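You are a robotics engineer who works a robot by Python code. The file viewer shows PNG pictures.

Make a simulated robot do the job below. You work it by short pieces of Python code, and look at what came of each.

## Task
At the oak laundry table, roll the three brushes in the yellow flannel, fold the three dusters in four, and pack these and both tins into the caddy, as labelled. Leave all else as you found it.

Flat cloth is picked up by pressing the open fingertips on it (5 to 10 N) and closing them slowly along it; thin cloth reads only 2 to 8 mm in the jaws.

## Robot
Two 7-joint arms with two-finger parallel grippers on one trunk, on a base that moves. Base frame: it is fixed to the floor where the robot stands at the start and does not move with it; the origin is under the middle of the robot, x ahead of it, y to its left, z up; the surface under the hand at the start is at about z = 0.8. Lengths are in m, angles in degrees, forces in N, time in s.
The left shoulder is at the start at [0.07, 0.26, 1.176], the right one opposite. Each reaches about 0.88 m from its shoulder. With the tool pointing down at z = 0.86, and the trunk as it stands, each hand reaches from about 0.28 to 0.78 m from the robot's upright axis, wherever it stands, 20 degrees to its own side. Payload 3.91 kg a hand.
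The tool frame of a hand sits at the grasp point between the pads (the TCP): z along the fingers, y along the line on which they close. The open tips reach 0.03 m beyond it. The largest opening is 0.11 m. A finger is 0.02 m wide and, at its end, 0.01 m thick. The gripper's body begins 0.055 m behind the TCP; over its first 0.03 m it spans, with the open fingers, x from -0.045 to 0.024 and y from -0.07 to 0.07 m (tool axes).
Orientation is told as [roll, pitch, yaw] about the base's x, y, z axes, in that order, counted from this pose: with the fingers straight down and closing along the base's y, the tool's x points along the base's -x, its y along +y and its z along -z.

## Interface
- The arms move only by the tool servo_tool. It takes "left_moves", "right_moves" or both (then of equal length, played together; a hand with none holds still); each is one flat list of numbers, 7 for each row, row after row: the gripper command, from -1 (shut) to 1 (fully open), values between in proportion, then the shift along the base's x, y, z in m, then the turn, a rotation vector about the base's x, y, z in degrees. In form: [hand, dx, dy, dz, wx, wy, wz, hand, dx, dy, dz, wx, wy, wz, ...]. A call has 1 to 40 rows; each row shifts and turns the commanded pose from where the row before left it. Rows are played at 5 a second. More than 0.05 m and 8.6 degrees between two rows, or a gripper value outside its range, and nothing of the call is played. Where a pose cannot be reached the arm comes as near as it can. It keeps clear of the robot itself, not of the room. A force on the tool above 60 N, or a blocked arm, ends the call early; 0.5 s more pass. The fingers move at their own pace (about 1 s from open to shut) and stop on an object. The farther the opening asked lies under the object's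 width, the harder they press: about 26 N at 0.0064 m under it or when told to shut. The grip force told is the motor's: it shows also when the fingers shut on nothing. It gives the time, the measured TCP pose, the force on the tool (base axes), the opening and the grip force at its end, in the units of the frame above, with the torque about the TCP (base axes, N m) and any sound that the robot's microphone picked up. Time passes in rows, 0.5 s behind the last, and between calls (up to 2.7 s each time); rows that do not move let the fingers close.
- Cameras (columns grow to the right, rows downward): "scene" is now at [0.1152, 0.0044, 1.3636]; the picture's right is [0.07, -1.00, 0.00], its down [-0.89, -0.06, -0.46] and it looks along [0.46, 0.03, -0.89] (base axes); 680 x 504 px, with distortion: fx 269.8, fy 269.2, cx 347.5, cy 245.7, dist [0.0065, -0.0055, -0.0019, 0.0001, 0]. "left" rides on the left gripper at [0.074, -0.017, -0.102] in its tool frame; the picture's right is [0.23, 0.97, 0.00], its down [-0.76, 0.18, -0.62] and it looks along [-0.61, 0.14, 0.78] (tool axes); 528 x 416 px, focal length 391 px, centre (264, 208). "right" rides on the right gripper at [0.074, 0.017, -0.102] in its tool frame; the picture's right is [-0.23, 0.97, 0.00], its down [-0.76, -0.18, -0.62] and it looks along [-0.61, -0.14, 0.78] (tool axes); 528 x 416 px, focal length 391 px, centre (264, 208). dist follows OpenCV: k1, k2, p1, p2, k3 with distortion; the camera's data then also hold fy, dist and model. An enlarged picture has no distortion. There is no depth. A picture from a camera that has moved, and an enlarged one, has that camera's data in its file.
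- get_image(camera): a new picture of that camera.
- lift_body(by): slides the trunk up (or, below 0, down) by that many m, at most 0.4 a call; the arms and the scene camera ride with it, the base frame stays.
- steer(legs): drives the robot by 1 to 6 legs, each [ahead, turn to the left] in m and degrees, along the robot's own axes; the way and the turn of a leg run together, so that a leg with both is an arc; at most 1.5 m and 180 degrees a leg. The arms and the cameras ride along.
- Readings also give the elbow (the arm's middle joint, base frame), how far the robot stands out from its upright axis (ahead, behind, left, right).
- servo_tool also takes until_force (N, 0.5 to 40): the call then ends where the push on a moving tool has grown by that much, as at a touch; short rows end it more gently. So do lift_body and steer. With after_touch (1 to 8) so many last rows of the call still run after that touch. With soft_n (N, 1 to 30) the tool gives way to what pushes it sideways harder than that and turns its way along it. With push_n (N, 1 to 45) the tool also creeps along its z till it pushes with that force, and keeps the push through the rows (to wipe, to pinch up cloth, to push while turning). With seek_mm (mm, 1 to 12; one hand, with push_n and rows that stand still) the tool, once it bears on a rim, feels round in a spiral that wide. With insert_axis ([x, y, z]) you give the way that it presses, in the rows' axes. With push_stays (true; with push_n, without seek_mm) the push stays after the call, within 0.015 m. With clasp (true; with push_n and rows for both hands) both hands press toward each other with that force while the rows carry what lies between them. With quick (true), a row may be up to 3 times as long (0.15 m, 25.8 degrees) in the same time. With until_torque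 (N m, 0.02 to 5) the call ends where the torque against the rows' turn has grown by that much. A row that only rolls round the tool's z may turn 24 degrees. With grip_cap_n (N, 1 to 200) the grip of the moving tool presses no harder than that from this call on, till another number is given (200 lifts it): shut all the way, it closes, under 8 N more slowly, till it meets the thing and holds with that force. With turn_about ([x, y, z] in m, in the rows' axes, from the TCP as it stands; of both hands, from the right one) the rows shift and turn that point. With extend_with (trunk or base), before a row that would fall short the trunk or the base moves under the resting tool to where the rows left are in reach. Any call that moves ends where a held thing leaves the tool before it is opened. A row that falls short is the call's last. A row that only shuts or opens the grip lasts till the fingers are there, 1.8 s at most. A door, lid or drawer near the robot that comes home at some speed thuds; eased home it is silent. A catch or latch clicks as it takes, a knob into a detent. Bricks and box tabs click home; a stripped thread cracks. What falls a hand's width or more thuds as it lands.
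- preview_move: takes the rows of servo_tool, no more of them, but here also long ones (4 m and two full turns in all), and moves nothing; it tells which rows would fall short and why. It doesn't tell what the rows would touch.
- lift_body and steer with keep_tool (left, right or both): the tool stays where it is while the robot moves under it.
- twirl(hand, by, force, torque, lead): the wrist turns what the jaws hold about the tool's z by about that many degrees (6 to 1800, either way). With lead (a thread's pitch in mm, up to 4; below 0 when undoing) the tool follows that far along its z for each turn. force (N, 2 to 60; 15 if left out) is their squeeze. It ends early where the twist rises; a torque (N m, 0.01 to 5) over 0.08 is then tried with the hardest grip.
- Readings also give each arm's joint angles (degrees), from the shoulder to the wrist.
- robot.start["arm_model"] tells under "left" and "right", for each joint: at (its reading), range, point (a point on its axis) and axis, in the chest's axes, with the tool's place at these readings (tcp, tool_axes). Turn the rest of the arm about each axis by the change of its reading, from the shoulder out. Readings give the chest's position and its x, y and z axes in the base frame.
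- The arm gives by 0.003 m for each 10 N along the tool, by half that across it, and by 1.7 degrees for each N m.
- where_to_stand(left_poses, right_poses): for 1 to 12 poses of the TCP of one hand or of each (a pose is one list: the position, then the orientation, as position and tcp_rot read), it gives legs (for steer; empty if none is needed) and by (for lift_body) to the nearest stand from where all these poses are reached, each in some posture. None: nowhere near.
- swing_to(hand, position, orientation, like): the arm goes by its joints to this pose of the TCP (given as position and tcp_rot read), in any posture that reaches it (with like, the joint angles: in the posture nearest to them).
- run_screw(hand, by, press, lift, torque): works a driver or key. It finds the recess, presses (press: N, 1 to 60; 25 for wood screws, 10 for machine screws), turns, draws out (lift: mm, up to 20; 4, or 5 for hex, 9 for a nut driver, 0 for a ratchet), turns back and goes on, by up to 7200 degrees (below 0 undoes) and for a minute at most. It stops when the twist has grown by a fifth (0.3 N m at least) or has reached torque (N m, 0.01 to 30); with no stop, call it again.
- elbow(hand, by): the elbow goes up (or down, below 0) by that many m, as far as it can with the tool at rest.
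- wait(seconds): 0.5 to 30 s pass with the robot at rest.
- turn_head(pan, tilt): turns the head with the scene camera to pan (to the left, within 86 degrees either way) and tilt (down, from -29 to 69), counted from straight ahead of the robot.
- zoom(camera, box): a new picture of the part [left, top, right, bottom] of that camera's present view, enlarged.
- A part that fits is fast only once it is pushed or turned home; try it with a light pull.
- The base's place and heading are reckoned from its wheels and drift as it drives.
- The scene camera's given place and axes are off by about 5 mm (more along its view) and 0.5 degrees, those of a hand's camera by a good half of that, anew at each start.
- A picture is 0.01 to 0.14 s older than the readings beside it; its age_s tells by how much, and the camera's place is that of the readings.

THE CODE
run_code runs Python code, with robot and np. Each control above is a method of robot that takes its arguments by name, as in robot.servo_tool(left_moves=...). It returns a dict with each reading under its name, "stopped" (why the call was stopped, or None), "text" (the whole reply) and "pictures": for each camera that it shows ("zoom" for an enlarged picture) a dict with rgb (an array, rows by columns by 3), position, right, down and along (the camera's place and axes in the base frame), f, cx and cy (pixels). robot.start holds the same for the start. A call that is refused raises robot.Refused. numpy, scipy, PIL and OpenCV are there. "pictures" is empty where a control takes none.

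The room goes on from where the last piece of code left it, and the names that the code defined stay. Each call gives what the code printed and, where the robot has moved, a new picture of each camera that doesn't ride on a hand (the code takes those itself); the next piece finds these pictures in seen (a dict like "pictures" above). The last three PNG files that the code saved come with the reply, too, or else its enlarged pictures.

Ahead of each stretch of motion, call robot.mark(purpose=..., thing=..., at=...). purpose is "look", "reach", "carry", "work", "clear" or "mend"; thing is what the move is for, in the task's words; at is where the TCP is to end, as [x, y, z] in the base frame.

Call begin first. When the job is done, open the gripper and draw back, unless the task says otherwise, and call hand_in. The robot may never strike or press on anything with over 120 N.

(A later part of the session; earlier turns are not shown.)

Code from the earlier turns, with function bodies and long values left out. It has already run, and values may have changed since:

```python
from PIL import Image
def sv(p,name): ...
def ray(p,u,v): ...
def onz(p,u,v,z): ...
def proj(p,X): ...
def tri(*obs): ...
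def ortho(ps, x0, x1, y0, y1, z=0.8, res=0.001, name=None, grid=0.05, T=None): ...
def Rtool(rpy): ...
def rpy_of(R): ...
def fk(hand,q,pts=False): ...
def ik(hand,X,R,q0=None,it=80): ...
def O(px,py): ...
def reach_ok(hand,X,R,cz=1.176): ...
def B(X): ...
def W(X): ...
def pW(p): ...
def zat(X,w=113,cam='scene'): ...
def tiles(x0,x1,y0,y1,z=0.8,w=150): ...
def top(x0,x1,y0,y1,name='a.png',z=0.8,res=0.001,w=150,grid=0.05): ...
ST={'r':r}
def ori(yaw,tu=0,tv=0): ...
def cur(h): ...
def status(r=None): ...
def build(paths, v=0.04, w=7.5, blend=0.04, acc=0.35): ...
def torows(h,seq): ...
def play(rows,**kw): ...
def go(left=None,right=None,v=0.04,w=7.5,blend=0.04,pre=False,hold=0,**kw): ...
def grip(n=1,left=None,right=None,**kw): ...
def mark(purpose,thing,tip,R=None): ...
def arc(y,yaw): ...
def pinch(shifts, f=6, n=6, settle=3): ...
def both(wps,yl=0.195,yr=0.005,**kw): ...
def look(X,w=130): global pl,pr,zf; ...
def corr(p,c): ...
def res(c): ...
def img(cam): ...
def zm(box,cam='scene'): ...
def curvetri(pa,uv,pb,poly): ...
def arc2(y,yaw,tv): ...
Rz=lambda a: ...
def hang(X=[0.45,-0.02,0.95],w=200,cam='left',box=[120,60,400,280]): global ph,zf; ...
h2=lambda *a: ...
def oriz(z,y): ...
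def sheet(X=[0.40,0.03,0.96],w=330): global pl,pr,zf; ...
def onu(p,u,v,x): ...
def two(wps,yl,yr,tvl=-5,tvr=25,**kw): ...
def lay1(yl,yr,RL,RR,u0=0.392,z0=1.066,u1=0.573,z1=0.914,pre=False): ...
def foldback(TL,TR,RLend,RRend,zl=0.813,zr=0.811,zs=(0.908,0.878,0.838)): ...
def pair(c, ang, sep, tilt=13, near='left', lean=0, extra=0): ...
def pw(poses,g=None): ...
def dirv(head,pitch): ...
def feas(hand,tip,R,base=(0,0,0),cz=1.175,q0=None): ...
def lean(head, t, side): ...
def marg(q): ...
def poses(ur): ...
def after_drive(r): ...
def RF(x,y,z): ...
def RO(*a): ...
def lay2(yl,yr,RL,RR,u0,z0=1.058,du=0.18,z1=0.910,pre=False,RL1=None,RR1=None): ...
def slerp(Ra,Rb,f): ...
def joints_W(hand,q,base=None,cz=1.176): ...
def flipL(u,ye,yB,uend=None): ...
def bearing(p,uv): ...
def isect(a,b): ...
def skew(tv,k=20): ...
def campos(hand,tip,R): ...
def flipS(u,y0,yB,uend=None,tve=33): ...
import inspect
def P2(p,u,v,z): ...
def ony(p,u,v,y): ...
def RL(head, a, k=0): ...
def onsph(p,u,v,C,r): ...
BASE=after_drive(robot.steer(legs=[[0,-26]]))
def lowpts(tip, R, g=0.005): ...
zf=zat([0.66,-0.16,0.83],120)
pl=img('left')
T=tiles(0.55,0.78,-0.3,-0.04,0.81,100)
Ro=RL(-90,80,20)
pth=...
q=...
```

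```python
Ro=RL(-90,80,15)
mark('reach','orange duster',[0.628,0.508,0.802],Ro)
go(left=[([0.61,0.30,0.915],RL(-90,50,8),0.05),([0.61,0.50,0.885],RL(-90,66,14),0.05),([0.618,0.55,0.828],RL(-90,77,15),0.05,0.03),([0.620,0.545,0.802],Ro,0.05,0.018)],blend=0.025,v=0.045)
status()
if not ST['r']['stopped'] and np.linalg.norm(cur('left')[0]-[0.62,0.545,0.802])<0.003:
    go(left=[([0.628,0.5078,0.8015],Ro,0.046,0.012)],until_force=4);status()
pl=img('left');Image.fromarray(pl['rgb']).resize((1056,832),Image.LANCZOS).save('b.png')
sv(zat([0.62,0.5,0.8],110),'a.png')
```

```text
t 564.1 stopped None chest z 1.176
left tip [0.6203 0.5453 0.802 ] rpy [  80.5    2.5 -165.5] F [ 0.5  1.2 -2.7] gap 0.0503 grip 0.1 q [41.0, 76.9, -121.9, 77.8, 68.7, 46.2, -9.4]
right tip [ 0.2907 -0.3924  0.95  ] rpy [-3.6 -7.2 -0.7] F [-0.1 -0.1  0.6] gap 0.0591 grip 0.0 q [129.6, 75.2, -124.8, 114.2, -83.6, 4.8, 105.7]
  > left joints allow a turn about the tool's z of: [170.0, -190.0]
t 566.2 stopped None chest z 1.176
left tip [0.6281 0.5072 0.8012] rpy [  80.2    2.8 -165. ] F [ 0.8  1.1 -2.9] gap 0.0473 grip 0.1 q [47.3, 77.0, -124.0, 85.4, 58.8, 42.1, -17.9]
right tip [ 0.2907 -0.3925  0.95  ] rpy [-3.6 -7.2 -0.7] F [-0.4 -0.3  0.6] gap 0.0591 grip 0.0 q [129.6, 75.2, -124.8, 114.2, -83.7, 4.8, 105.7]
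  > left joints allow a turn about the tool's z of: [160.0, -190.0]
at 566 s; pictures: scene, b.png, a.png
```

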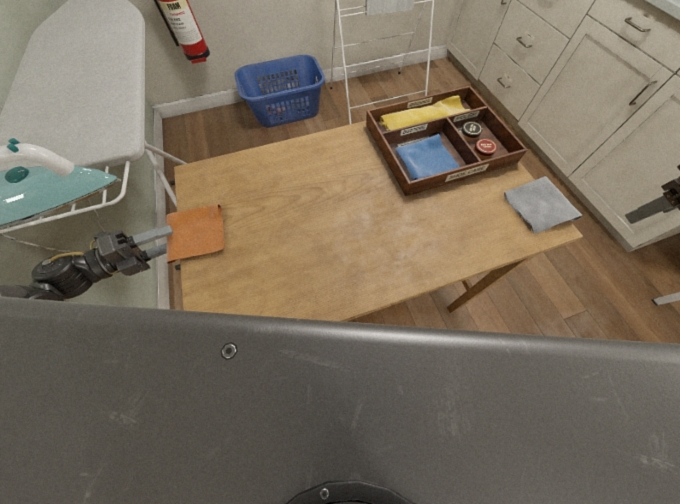

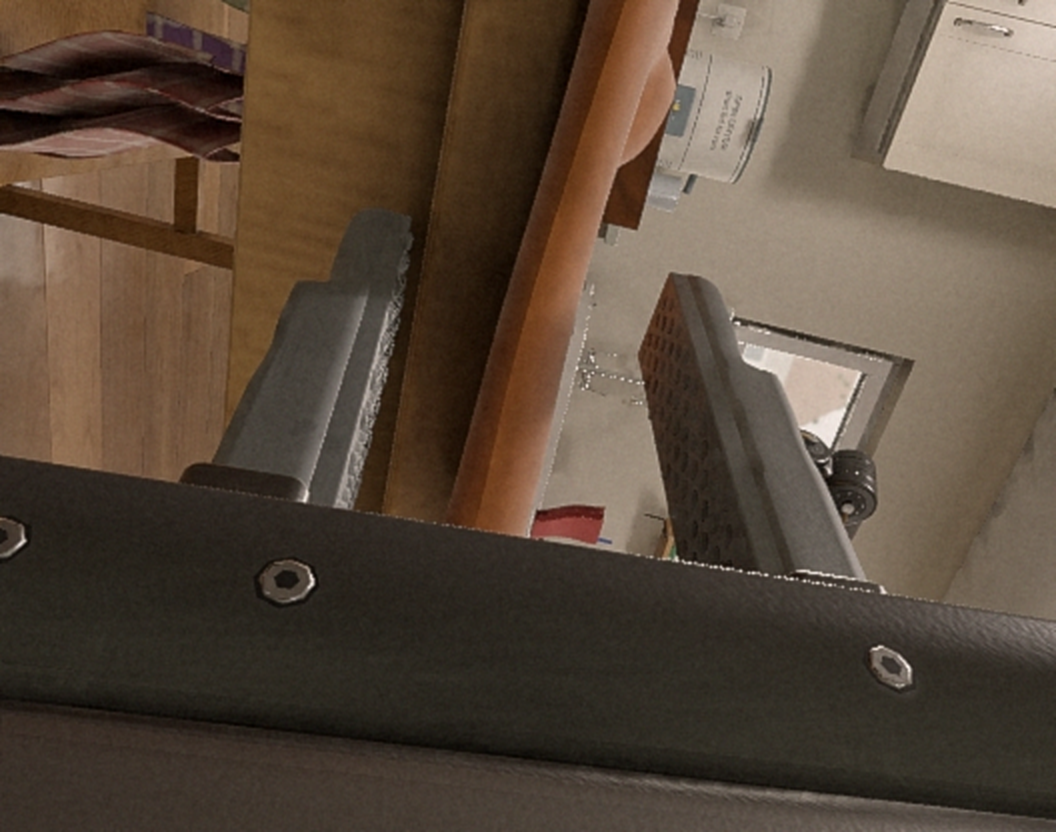

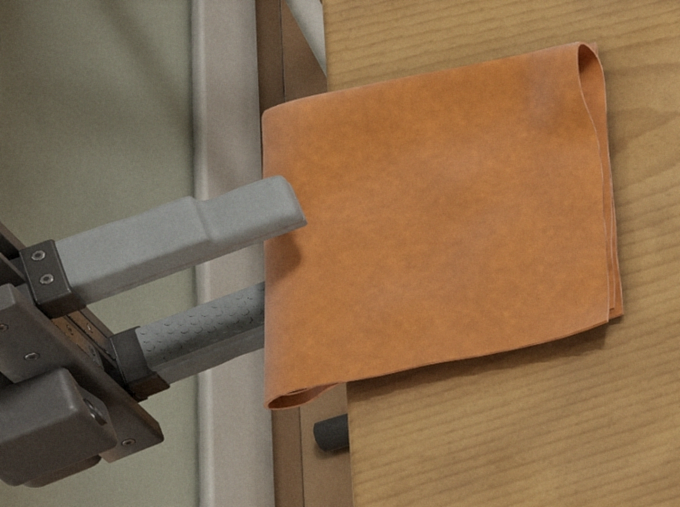

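```python
grip(4,left=0.0)
status()
g=ST['r']['left_finger_gap']
if 0.003<g<0.012:
    mark('carry','orange duster',[0.664,-0.14,0.832],RL(-90,38,15))
    go(left=[([0.628,0.506,0.84],RL(-90,78,15),0.0,0.014),([0.628,0.47,0.91],RL(-90,69,15),0.0,0.02),([0.63,0.39,0.972],RL(-90,64,15),0.0,0.028),([0.645,0.0,0.98],RL(-90,64,15),0.0,0.04),([0.656,-0.293,0.97],RL(-90,66,15),0.0,0.032)],blend=0.04)
    status()
```

```text
t 568.4 stopped None chest z 1.176
left tip [0.6276 0.5073 0.8019] rpy [  80.4    2.9 -165. ] F [ 1.5  0.8 -0.3] gap 0.0046 grip 26.0 q [47.0, 77.0, -123.8, 85.4, 59.1, 42.1, -17.8]
right tip [ 0.2906 -0.3927  0.95  ] rpy [-3.6 -7.2 -0.7] F [-0.4 -0.3  0.7] gap 0.0591 grip 0.2 q [129.6, 75.2, -124.8, 114.2, -83.6, 4.8, 105.7]
  > left joints allow a turn about the tool's z of: [160.0, -190.0]
t 575.1 stopped None chest z 1.1761
left tip [ 0.6567 -0.2927  0.9691] rpy [  66.8    5.7 -166.3] F [ 0.3  1.5 -3. ] gap 0.0044 grip 26.1 q [79.7, -18.9, -90.5, 37.0, -16.4, -6.5, -12.3]
right tip [ 0.2909 -0.3926  0.95  ] rpy [-3.6 -7.2 -0.7] F [ 0.  -0.3  0.7] gap 0.0591 grip 0.1 q [129.6, 75.2, -124.8, 114.2, -83.6, 4.7, 105.7]
  > left joints allow a turn about the tool's z of: [200.0, -100.0]
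at 575 s; pictures: scene
```

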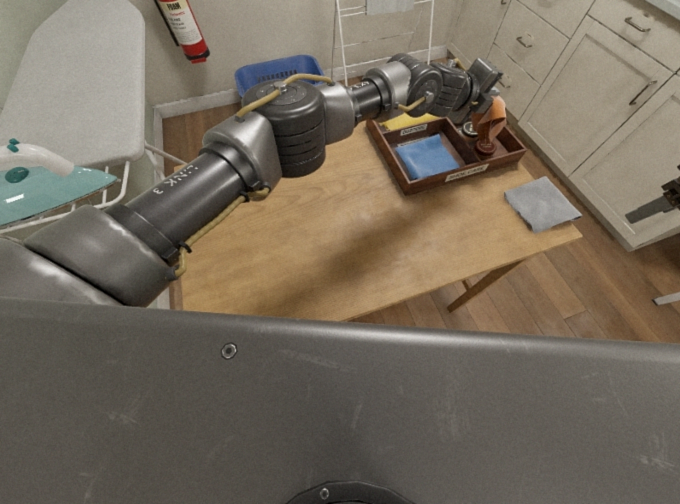

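```python
X,_=cur('left');zf=zat(X-[0,-0.03,0.08],120);Image.fromarray(zf['rgb']).resize((1360,1014),Image.LANCZOS).save('a.png')
pl=img('left');Image.fromarray(pl['rgb']).resize((1056,832),Image.LANCZOS).save('b.png')
```

```text
at 578 s; pictures: a.png, b.png
```

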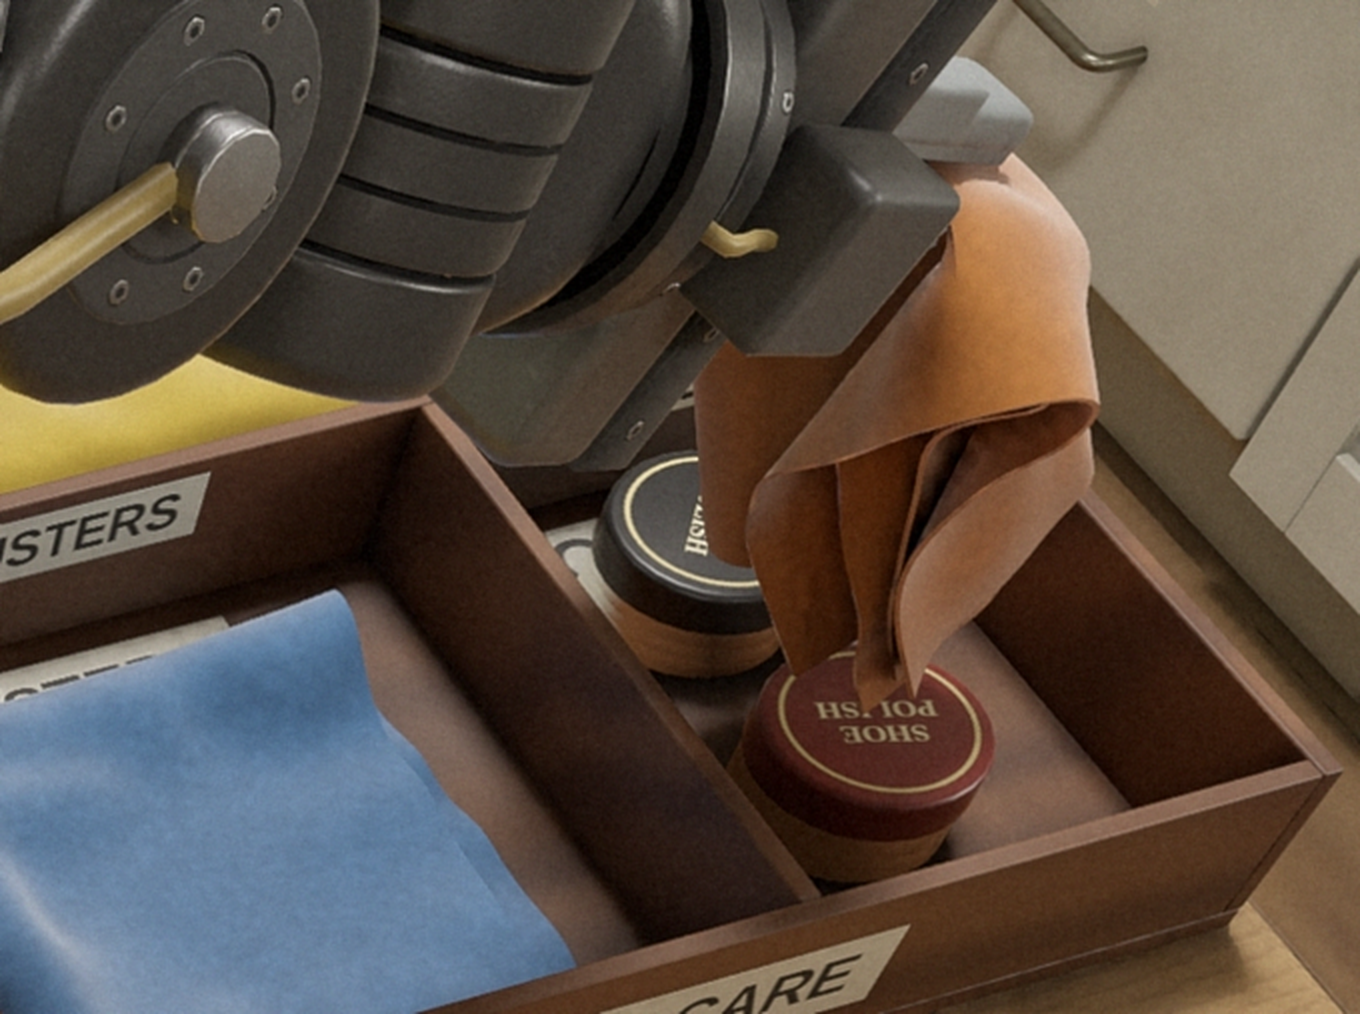

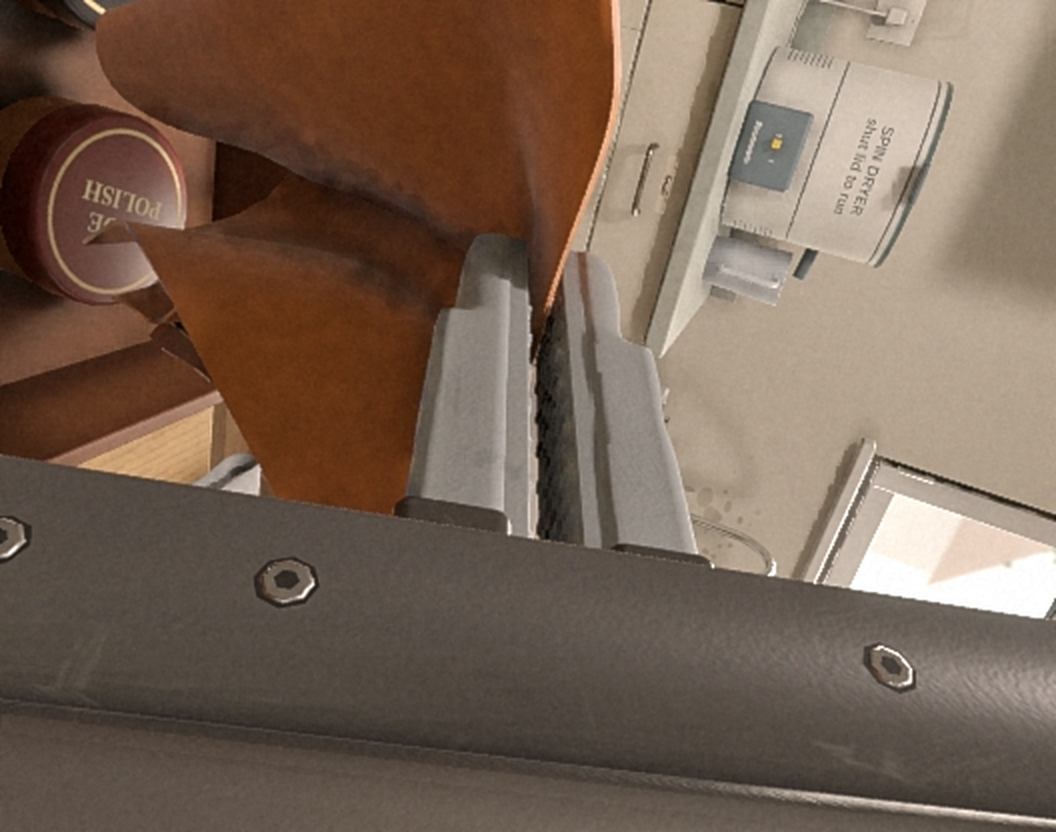

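```python
print('corner A',tri((zf,795/2,675/2),(pl,85/2,243/2)))
print('corner B',tri((zf,865/2,715/2),(pl,122/2,300/2)))
print('corner C',tri((zf,915/2,697/2),(pl,150/2,335/2)))
print('far lobe',tri((zf,715/2,557/2),(pl,98/2,50/2)))
print('fold near end',[(X+d).round(3) for d in onsph(zf,755,490,X,0.068)])
print('knee',[(X+d).round(3) for d in onsph(zf,1097,405,X,0.075)])
```

```text
corner A (array([ 0.6349, -0.2979,  0.8517]), [0.0022, 0.0022])
corner B (array([ 0.6187, -0.3076,  0.8521]), [0.0034, 0.0034])
corner C (array([ 0.6113, -0.3097,  0.8618]), [0.0019, 0.0019])
far lobe (array([ 0.679 , -0.3039,  0.8486]), [0.0023, 0.0023])
fold near end [array([ 0.635, -0.258,  0.911]), array([ 0.635, -0.258,  0.911])]
knee [array([ 0.584, -0.278,  0.963]), array([ 0.631, -0.338,  0.914])]
at 578 s; pictures: none, as the robot has not moved
```

```python
go(left=[([0.656,-0.287,0.944],RL(-90,66,15),0.0,0.012),([0.660,-0.245,0.905],RL(-90,62,15),0.0,0.014),([0.663,-0.205,0.878],RL(-90,54,15),0.0,0.014)],blend=0.012,w=6)
status()
X,_=cur('left');zf=zat([0.66,-0.22,0.85],120);Image.fromarray(zf['rgb']).resize((1360,1014),Image.LANCZOS).save('a.png')
pl=img('left');Image.fromarray(pl['rgb']).resize((1056,832),Image.LANCZOS).save('b.png')
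```

```text
t 580.4 stopped None chest z 1.1754
left tip [ 0.6631 -0.205   0.8781] rpy [  54.8    8.8 -167.7] F [ 0.   0.9 -2.4] gap 0.0044 grip 26.2 q [77.6, -6.6, -95.7, 56.3, -23.5, -15.4, -9.8]
right tip [ 0.2906 -0.3929  0.9498] rpy [-3.6 -7.2 -0.7] F [-0.1 -0.4  0.8] gap 0.0591 grip 0.1 q [129.7, 75.2, -124.7, 114.2, -83.7, 4.8, 105.7]
  > left joints allow a turn about the tool's z of: [210.0, -160.0]
at 581 s; pictures: scene, a.png, b.png
```

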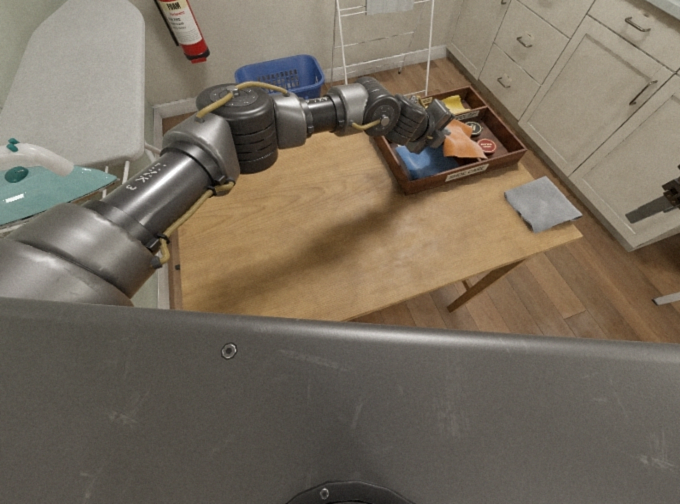

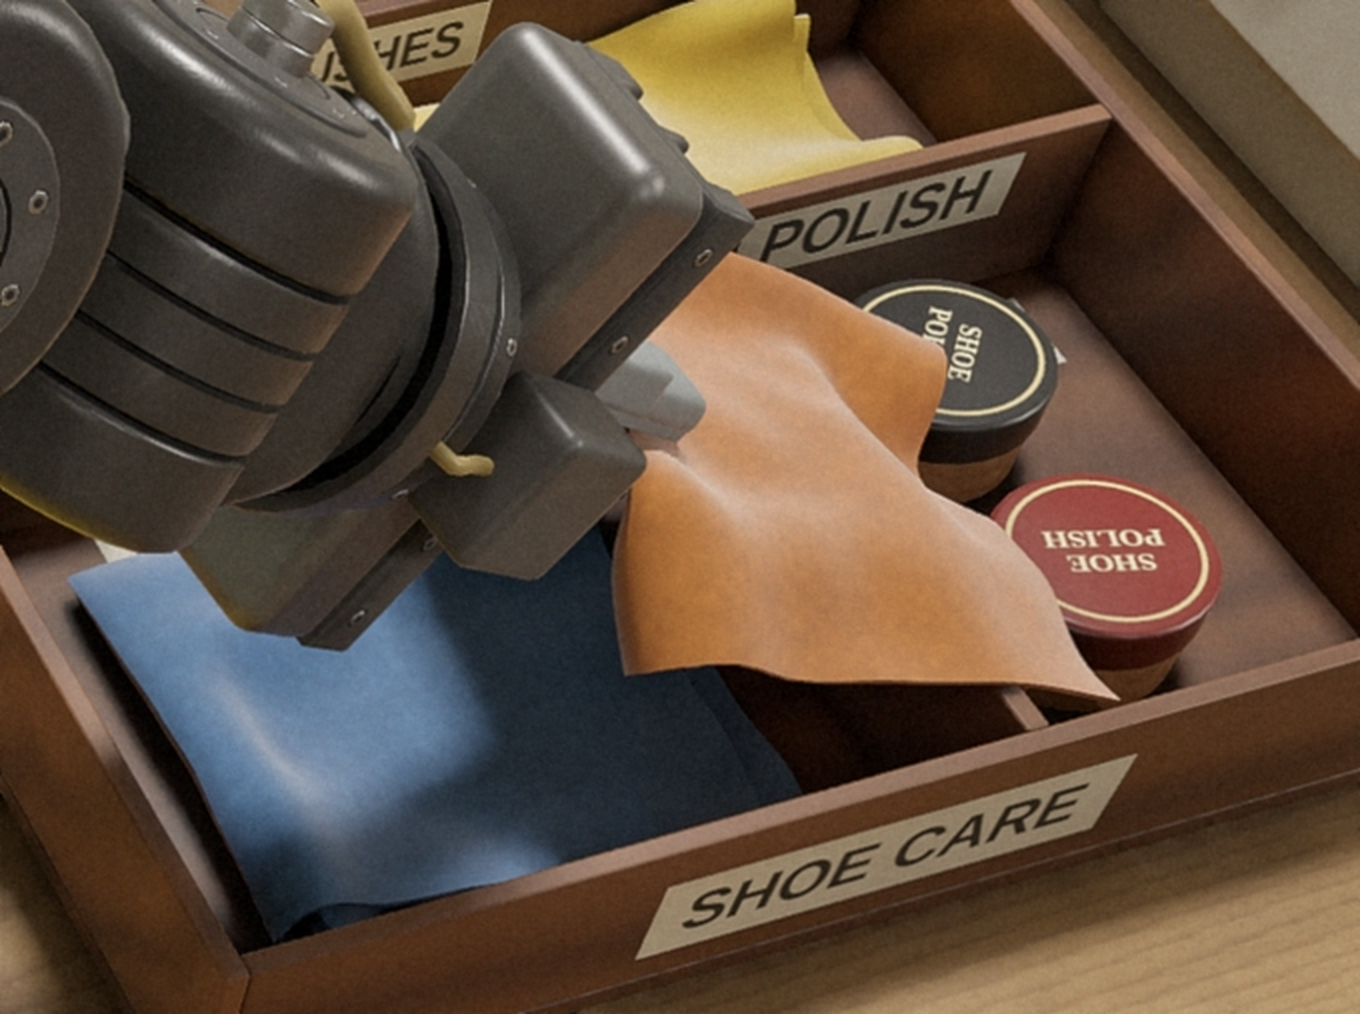

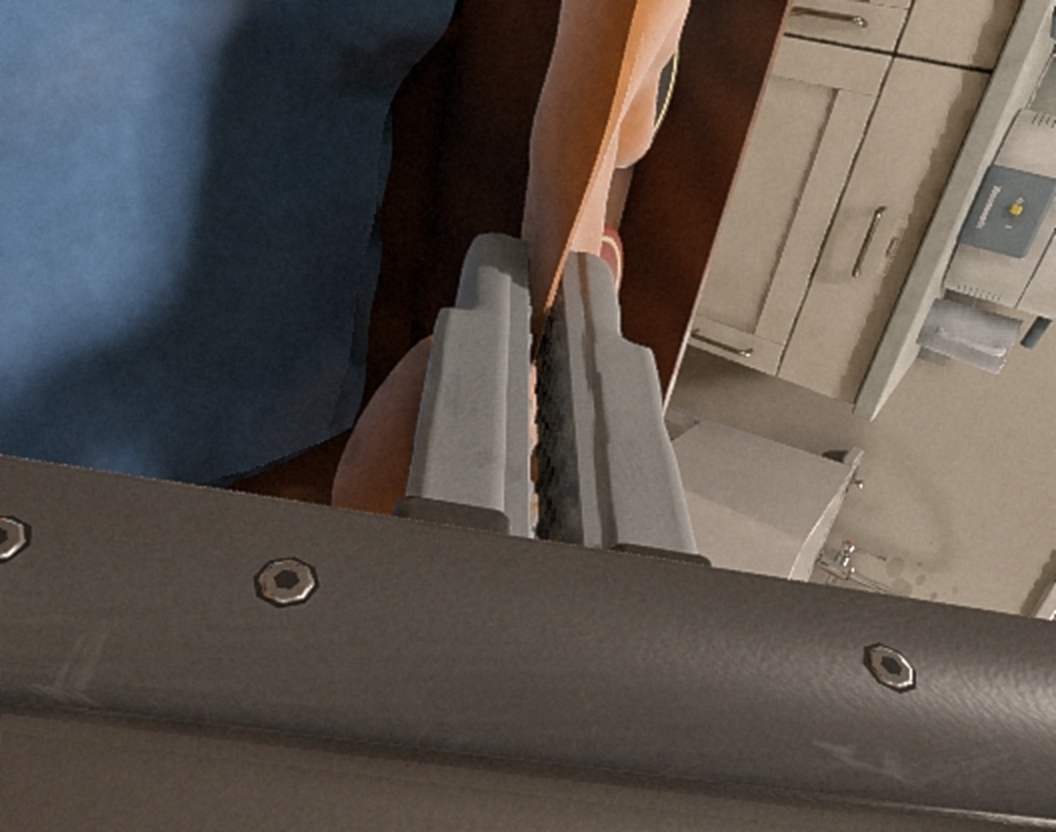

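```python
print('near fold end',[onsph(zf,625,673,X,r) for r in(0.064,0.068,0.072)])
print('near open corner',onsph(zf,1118,698,X,0.124),[P2(zf,1118,698,z_).round(3) for z_ in(0.84,0.85)])
print('far open corner',[P2(zf,945,345,z_).round(3) for z_ in(0.84,0.85,0.86)])
p2=zm([100,100,340,290],'left');Image.fromarray(p2['rgb']).resize((1056,832),Image.LANCZOS).save('b.png')
z2_=zat(X+[-0.04,0.0,-0.02],45);sv(z2_,'a.png')
```

```text
near fold end [[array([-0.054,  0.028, -0.019]), array([-0.02 , -0.004, -0.061])], [array([-0.058,  0.032, -0.014]), array([-0.016, -0.008, -0.066])], [array([-0.062,  0.035, -0.01 ]), array([-0.012, -0.011, -0.07 ])]]
near open corner [array([-0.115, -0.046,  0.007]), array([-0.086, -0.083, -0.032])] [array([ 0.582, -0.294,  0.84 ]), array([ 0.574, -0.285,  0.85 ])]
far open corner [array([ 0.698, -0.317,  0.84 ]), array([ 0.689, -0.307,  0.85 ]), array([ 0.679, -0.297,  0.86 ])]
at 581 s; pictures: b.png, a.png
```

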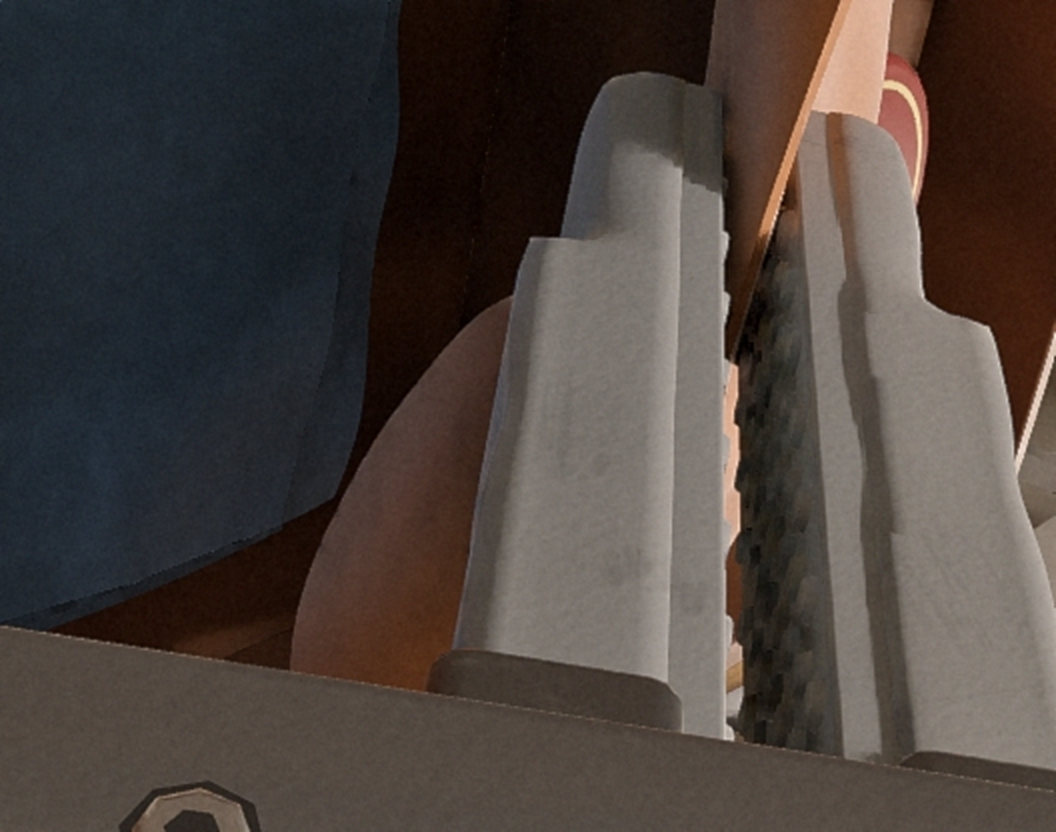

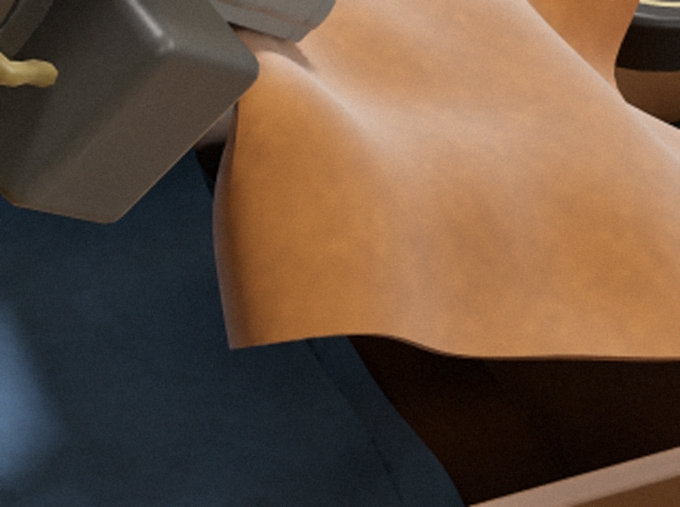

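```python
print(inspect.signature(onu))
for uv in((291,670),(330,520),(420,380),(510,297)):
    print(uv,[np.array(onu(p2,uv[0]/2,uv[1]/2,u_)).round(3) for u_ in(0.60,0.62,0.64)])
pr=img('right');Image.fromarray(pr['rgb']).save('a.png');print(proj(pr,X))
```

```text
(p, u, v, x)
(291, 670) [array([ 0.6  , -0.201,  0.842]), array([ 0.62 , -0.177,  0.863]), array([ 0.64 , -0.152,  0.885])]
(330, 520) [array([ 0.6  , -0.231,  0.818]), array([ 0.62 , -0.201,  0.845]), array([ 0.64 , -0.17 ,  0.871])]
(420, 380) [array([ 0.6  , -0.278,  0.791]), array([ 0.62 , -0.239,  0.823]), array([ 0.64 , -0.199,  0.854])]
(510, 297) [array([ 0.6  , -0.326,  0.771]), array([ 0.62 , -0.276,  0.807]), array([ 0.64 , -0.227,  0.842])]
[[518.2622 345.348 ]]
at 581 s; pictures: a.png
```

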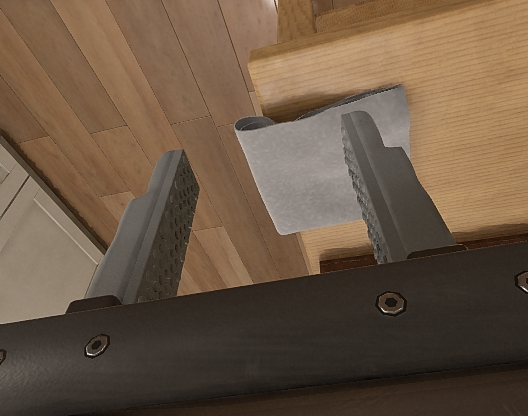

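```python
go(left=[([0.669,-0.168,0.863],RL(-90,45,15),0.0,0.012),([0.671,-0.140,0.846],RL(-90,39,15),0.0,0.010)],blend=0.012,w=6)
status()
X,_=cur('left');zf=zat([0.66,-0.18,0.83],110);Image.fromarray(zf['rgb']).resize((1360,1014),Image.LANCZOS).save('a.png')
pl=img('left');Image.fromarray(pl['rgb']).resize((1056,832),Image.LANCZOS).save('b.png')
```

```text
t 582.6 stopped None chest z 1.1754
left tip [ 0.6704 -0.14    0.8459] rpy [  39.6   11.8 -170.9] F [-0.5  0.8 -1.6] gap 0.0044 grip 26.0 q [80.9, -3.9, -96.7, 60.4, -40.0, -16.4, -6.5]
right tip [ 0.2906 -0.393   0.9497] rpy [-3.6 -7.2 -0.7] F [-0.2 -0.3  0.7] gap 0.0591 grip 0.1 q [129.7, 75.2, -124.7, 114.2, -83.7, 4.8, 105.7]
  > left joints allow a turn about the tool's z of: [200.0, -220.0]
at 583 s; pictures: scene, a.png, b.png
```

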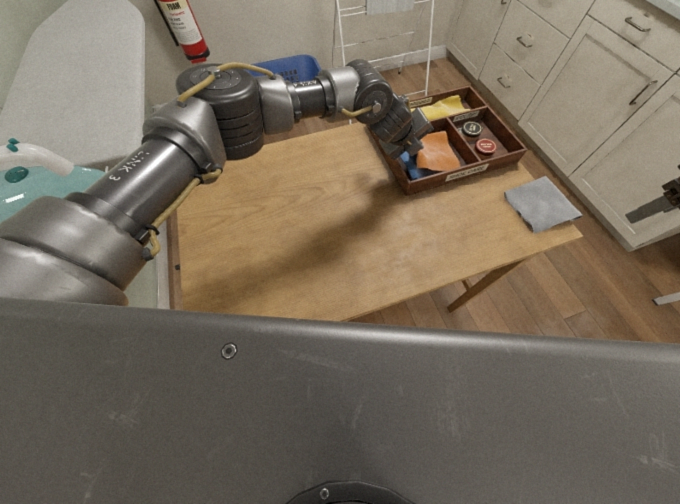

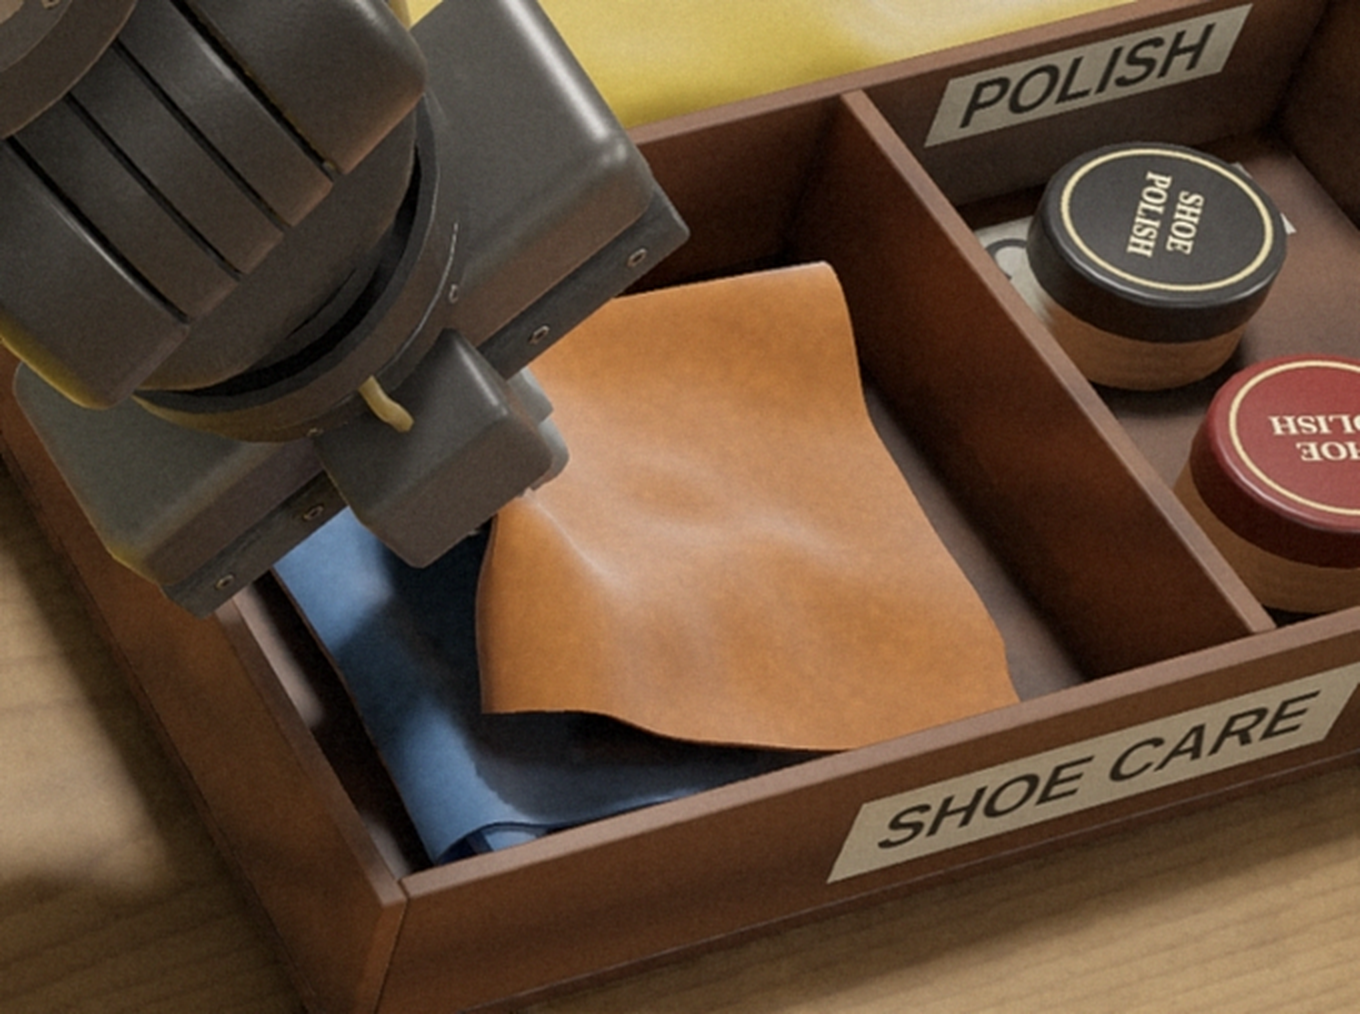

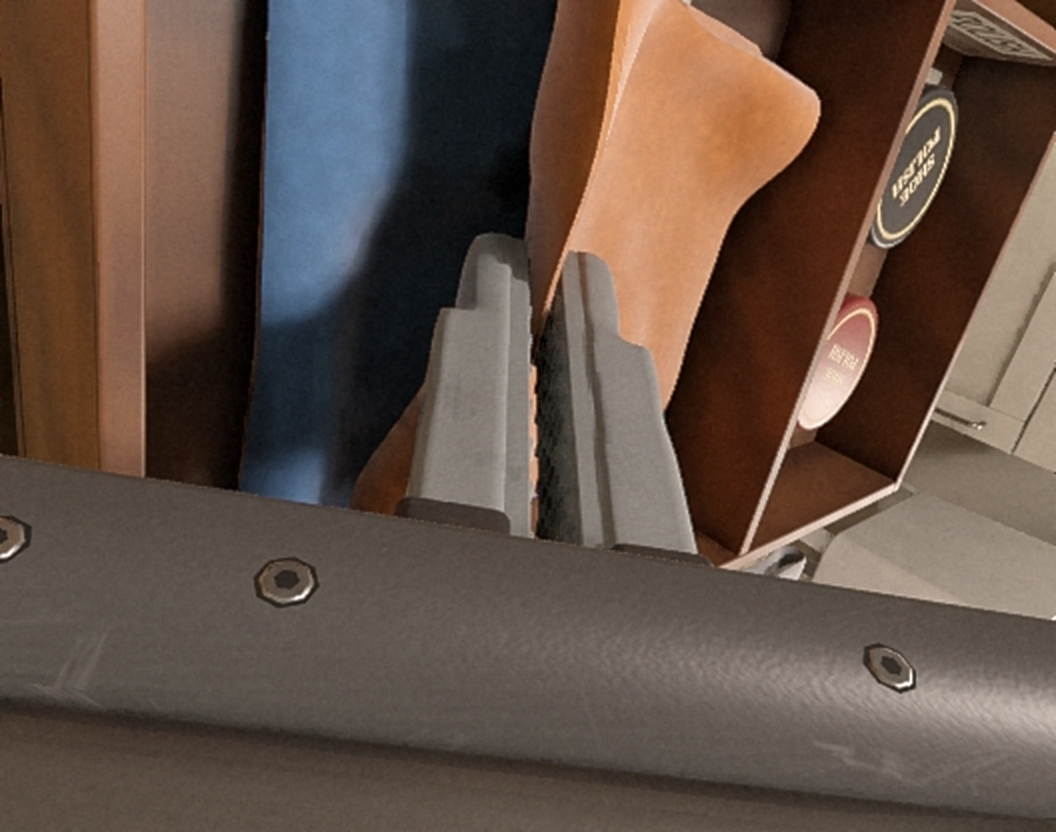

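```python
go(left=[([0.672,-0.134,0.832],RL(-90,38,15),0.0,0.007)],w=6)
mark('clear','orange duster',[0.64,-0.04,0.93],RL(-90,38,15))
grip(1,left=0.015)
d=RL(-90,38,15)[:,2];X0=np.array([0.672,-0.134,0.832])
go(left=[(X0-0.03*d+[0,0.003,-0.001],RL(-90,38,15),0.015,0.008),([0.63,-0.04,0.935],RL(-90,36,10),0.03,0.025)],blend=0.01)
status()
zf=zat([0.66,-0.16,0.83],110);Image.fromarray(zf['rgb']).resize((1360,1014),Image.LANCZOS).save('a.png')
pl=img('left');Image.fromarray(pl['rgb']).resize((1056,832),Image.LANCZOS).save('b.png')
```

```text
t 587.0 stopped None chest z 1.1765
left tip [ 0.6294 -0.0401  0.9356] rpy [  36.8    8.3 -173.9] F [-0.1  0.9 -1.8] gap 0.0283 grip 0.0 q [89.7, 11.8, -90.0, 92.2, -56.0, -17.7, 10.2]
right tip [ 0.2907 -0.3927  0.9498] rpy [-3.6 -7.2 -0.7] F [-0.2 -0.4  0.6] gap 0.0591 grip 0.1 q [129.6, 75.3, -124.8, 114.2, -83.6, 4.7, 105.7]
  > left joints allow a turn about the tool's z of: [210.0, -170.0]
at 587 s; pictures: scene, a.png, b.png
```

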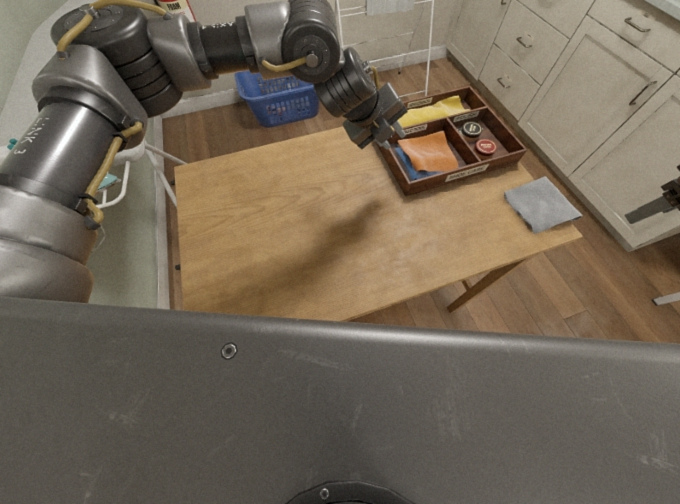

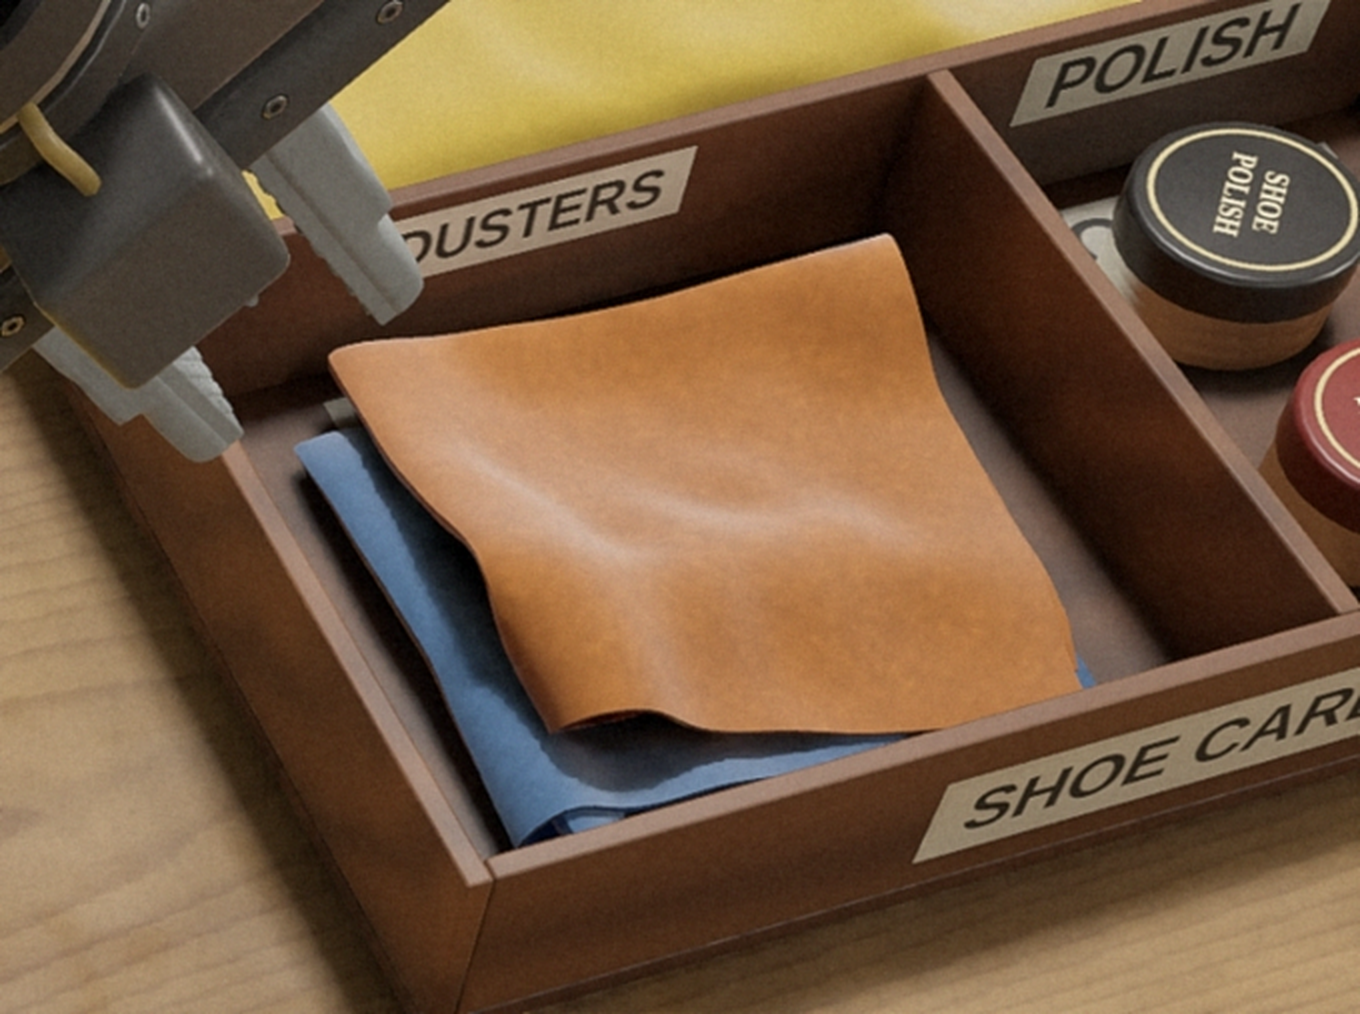

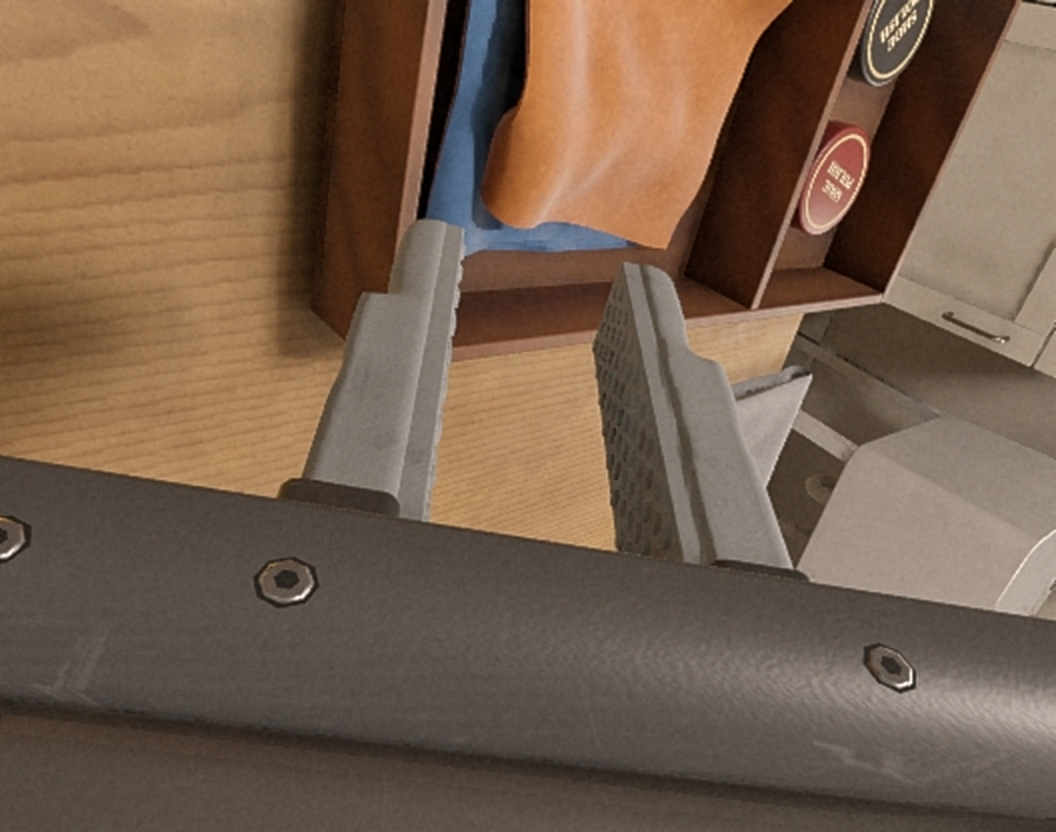

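```python
print('near open corner',P2(pl,667,247,0.812).round(3),P2(pl,667,247,0.82).round(3))
poly=np.array([(555,732),(590,717),(630,709),(670,715),(700,728),(780,733),(860,733),(935,729)])/2
for uv in((510,228),(530,227),(552,222),(590,228),(630,240)):
    print('near edge',uv,curvetri(pl,np.array(uv)/2,zf,poly))
poly=np.array([(328,357),(360,412),(400,475),(440,518),(470,545),(485,580),(500,635),(525,690),(555,732)])/2
for uv in((528,5),(526,60),(521,100),(500,125),(484,180),(492,212)):
    print('fold',uv,curvetri(pl,np.array(uv)/2,zf,poly))
T=tiles(0.55,0.78,-0.3,-0.04,0.82,100)
ortho(T,0.55,0.78,-0.30,-0.04,z=0.82,res=0.0003,name='b.png',grid=0.02)
p2=zm([190,0,410,170],'left');Image.fromarray(p2['rgb']).resize((1056,832),Image.LANCZOS).save('c.png')
z2_=zat([0.62,-0.14,0.82],45);Image.fromarray(z2_['rgb']).resize((1020,760),Image.LANCZOS).save('a.png')
```

```text
near open corner [ 0.594 -0.238  0.812] [ 0.597 -0.228  0.82 ]
near edge (510, 228) (array([ 0.609 , -0.1232,  0.8318]), np.float64(0.0001))
near edge (530, 227) (array([ 0.6065, -0.1404,  0.823 ]), np.float64(0.0))
near edge (552, 222) (array([ 0.6064, -0.1575,  0.816 ]), np.float64(0.0001))
near edge (590, 228) (array([ 0.6024, -0.1857,  0.8103]), np.float64(0.0001))
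near edge (630, 240) (array([ 0.5992, -0.1984,  0.8163]), np.float64(0.0103))
fold (528, 5) (array([ 0.6787, -0.0855,  0.8636]), np.float64(0.0))
fold (526, 60) (array([ 0.6669, -0.0775,  0.8769]), np.float64(0.0))
fold (521, 100) (array([ 0.6581, -0.0746,  0.8817]), np.float64(0.0))
fold (500, 125) (array([ 0.6439, -0.1059,  0.8364]), np.float64(0.0))
fold (484, 180) (array([ 0.6274, -0.1008,  0.8403]), np.float64(0.0))
fold (492, 212) (array([ 0.6225, -0.0923,  0.8578]), np.float64(0.0))
at 587 s; pictures: b.png, c.png, a.png
```

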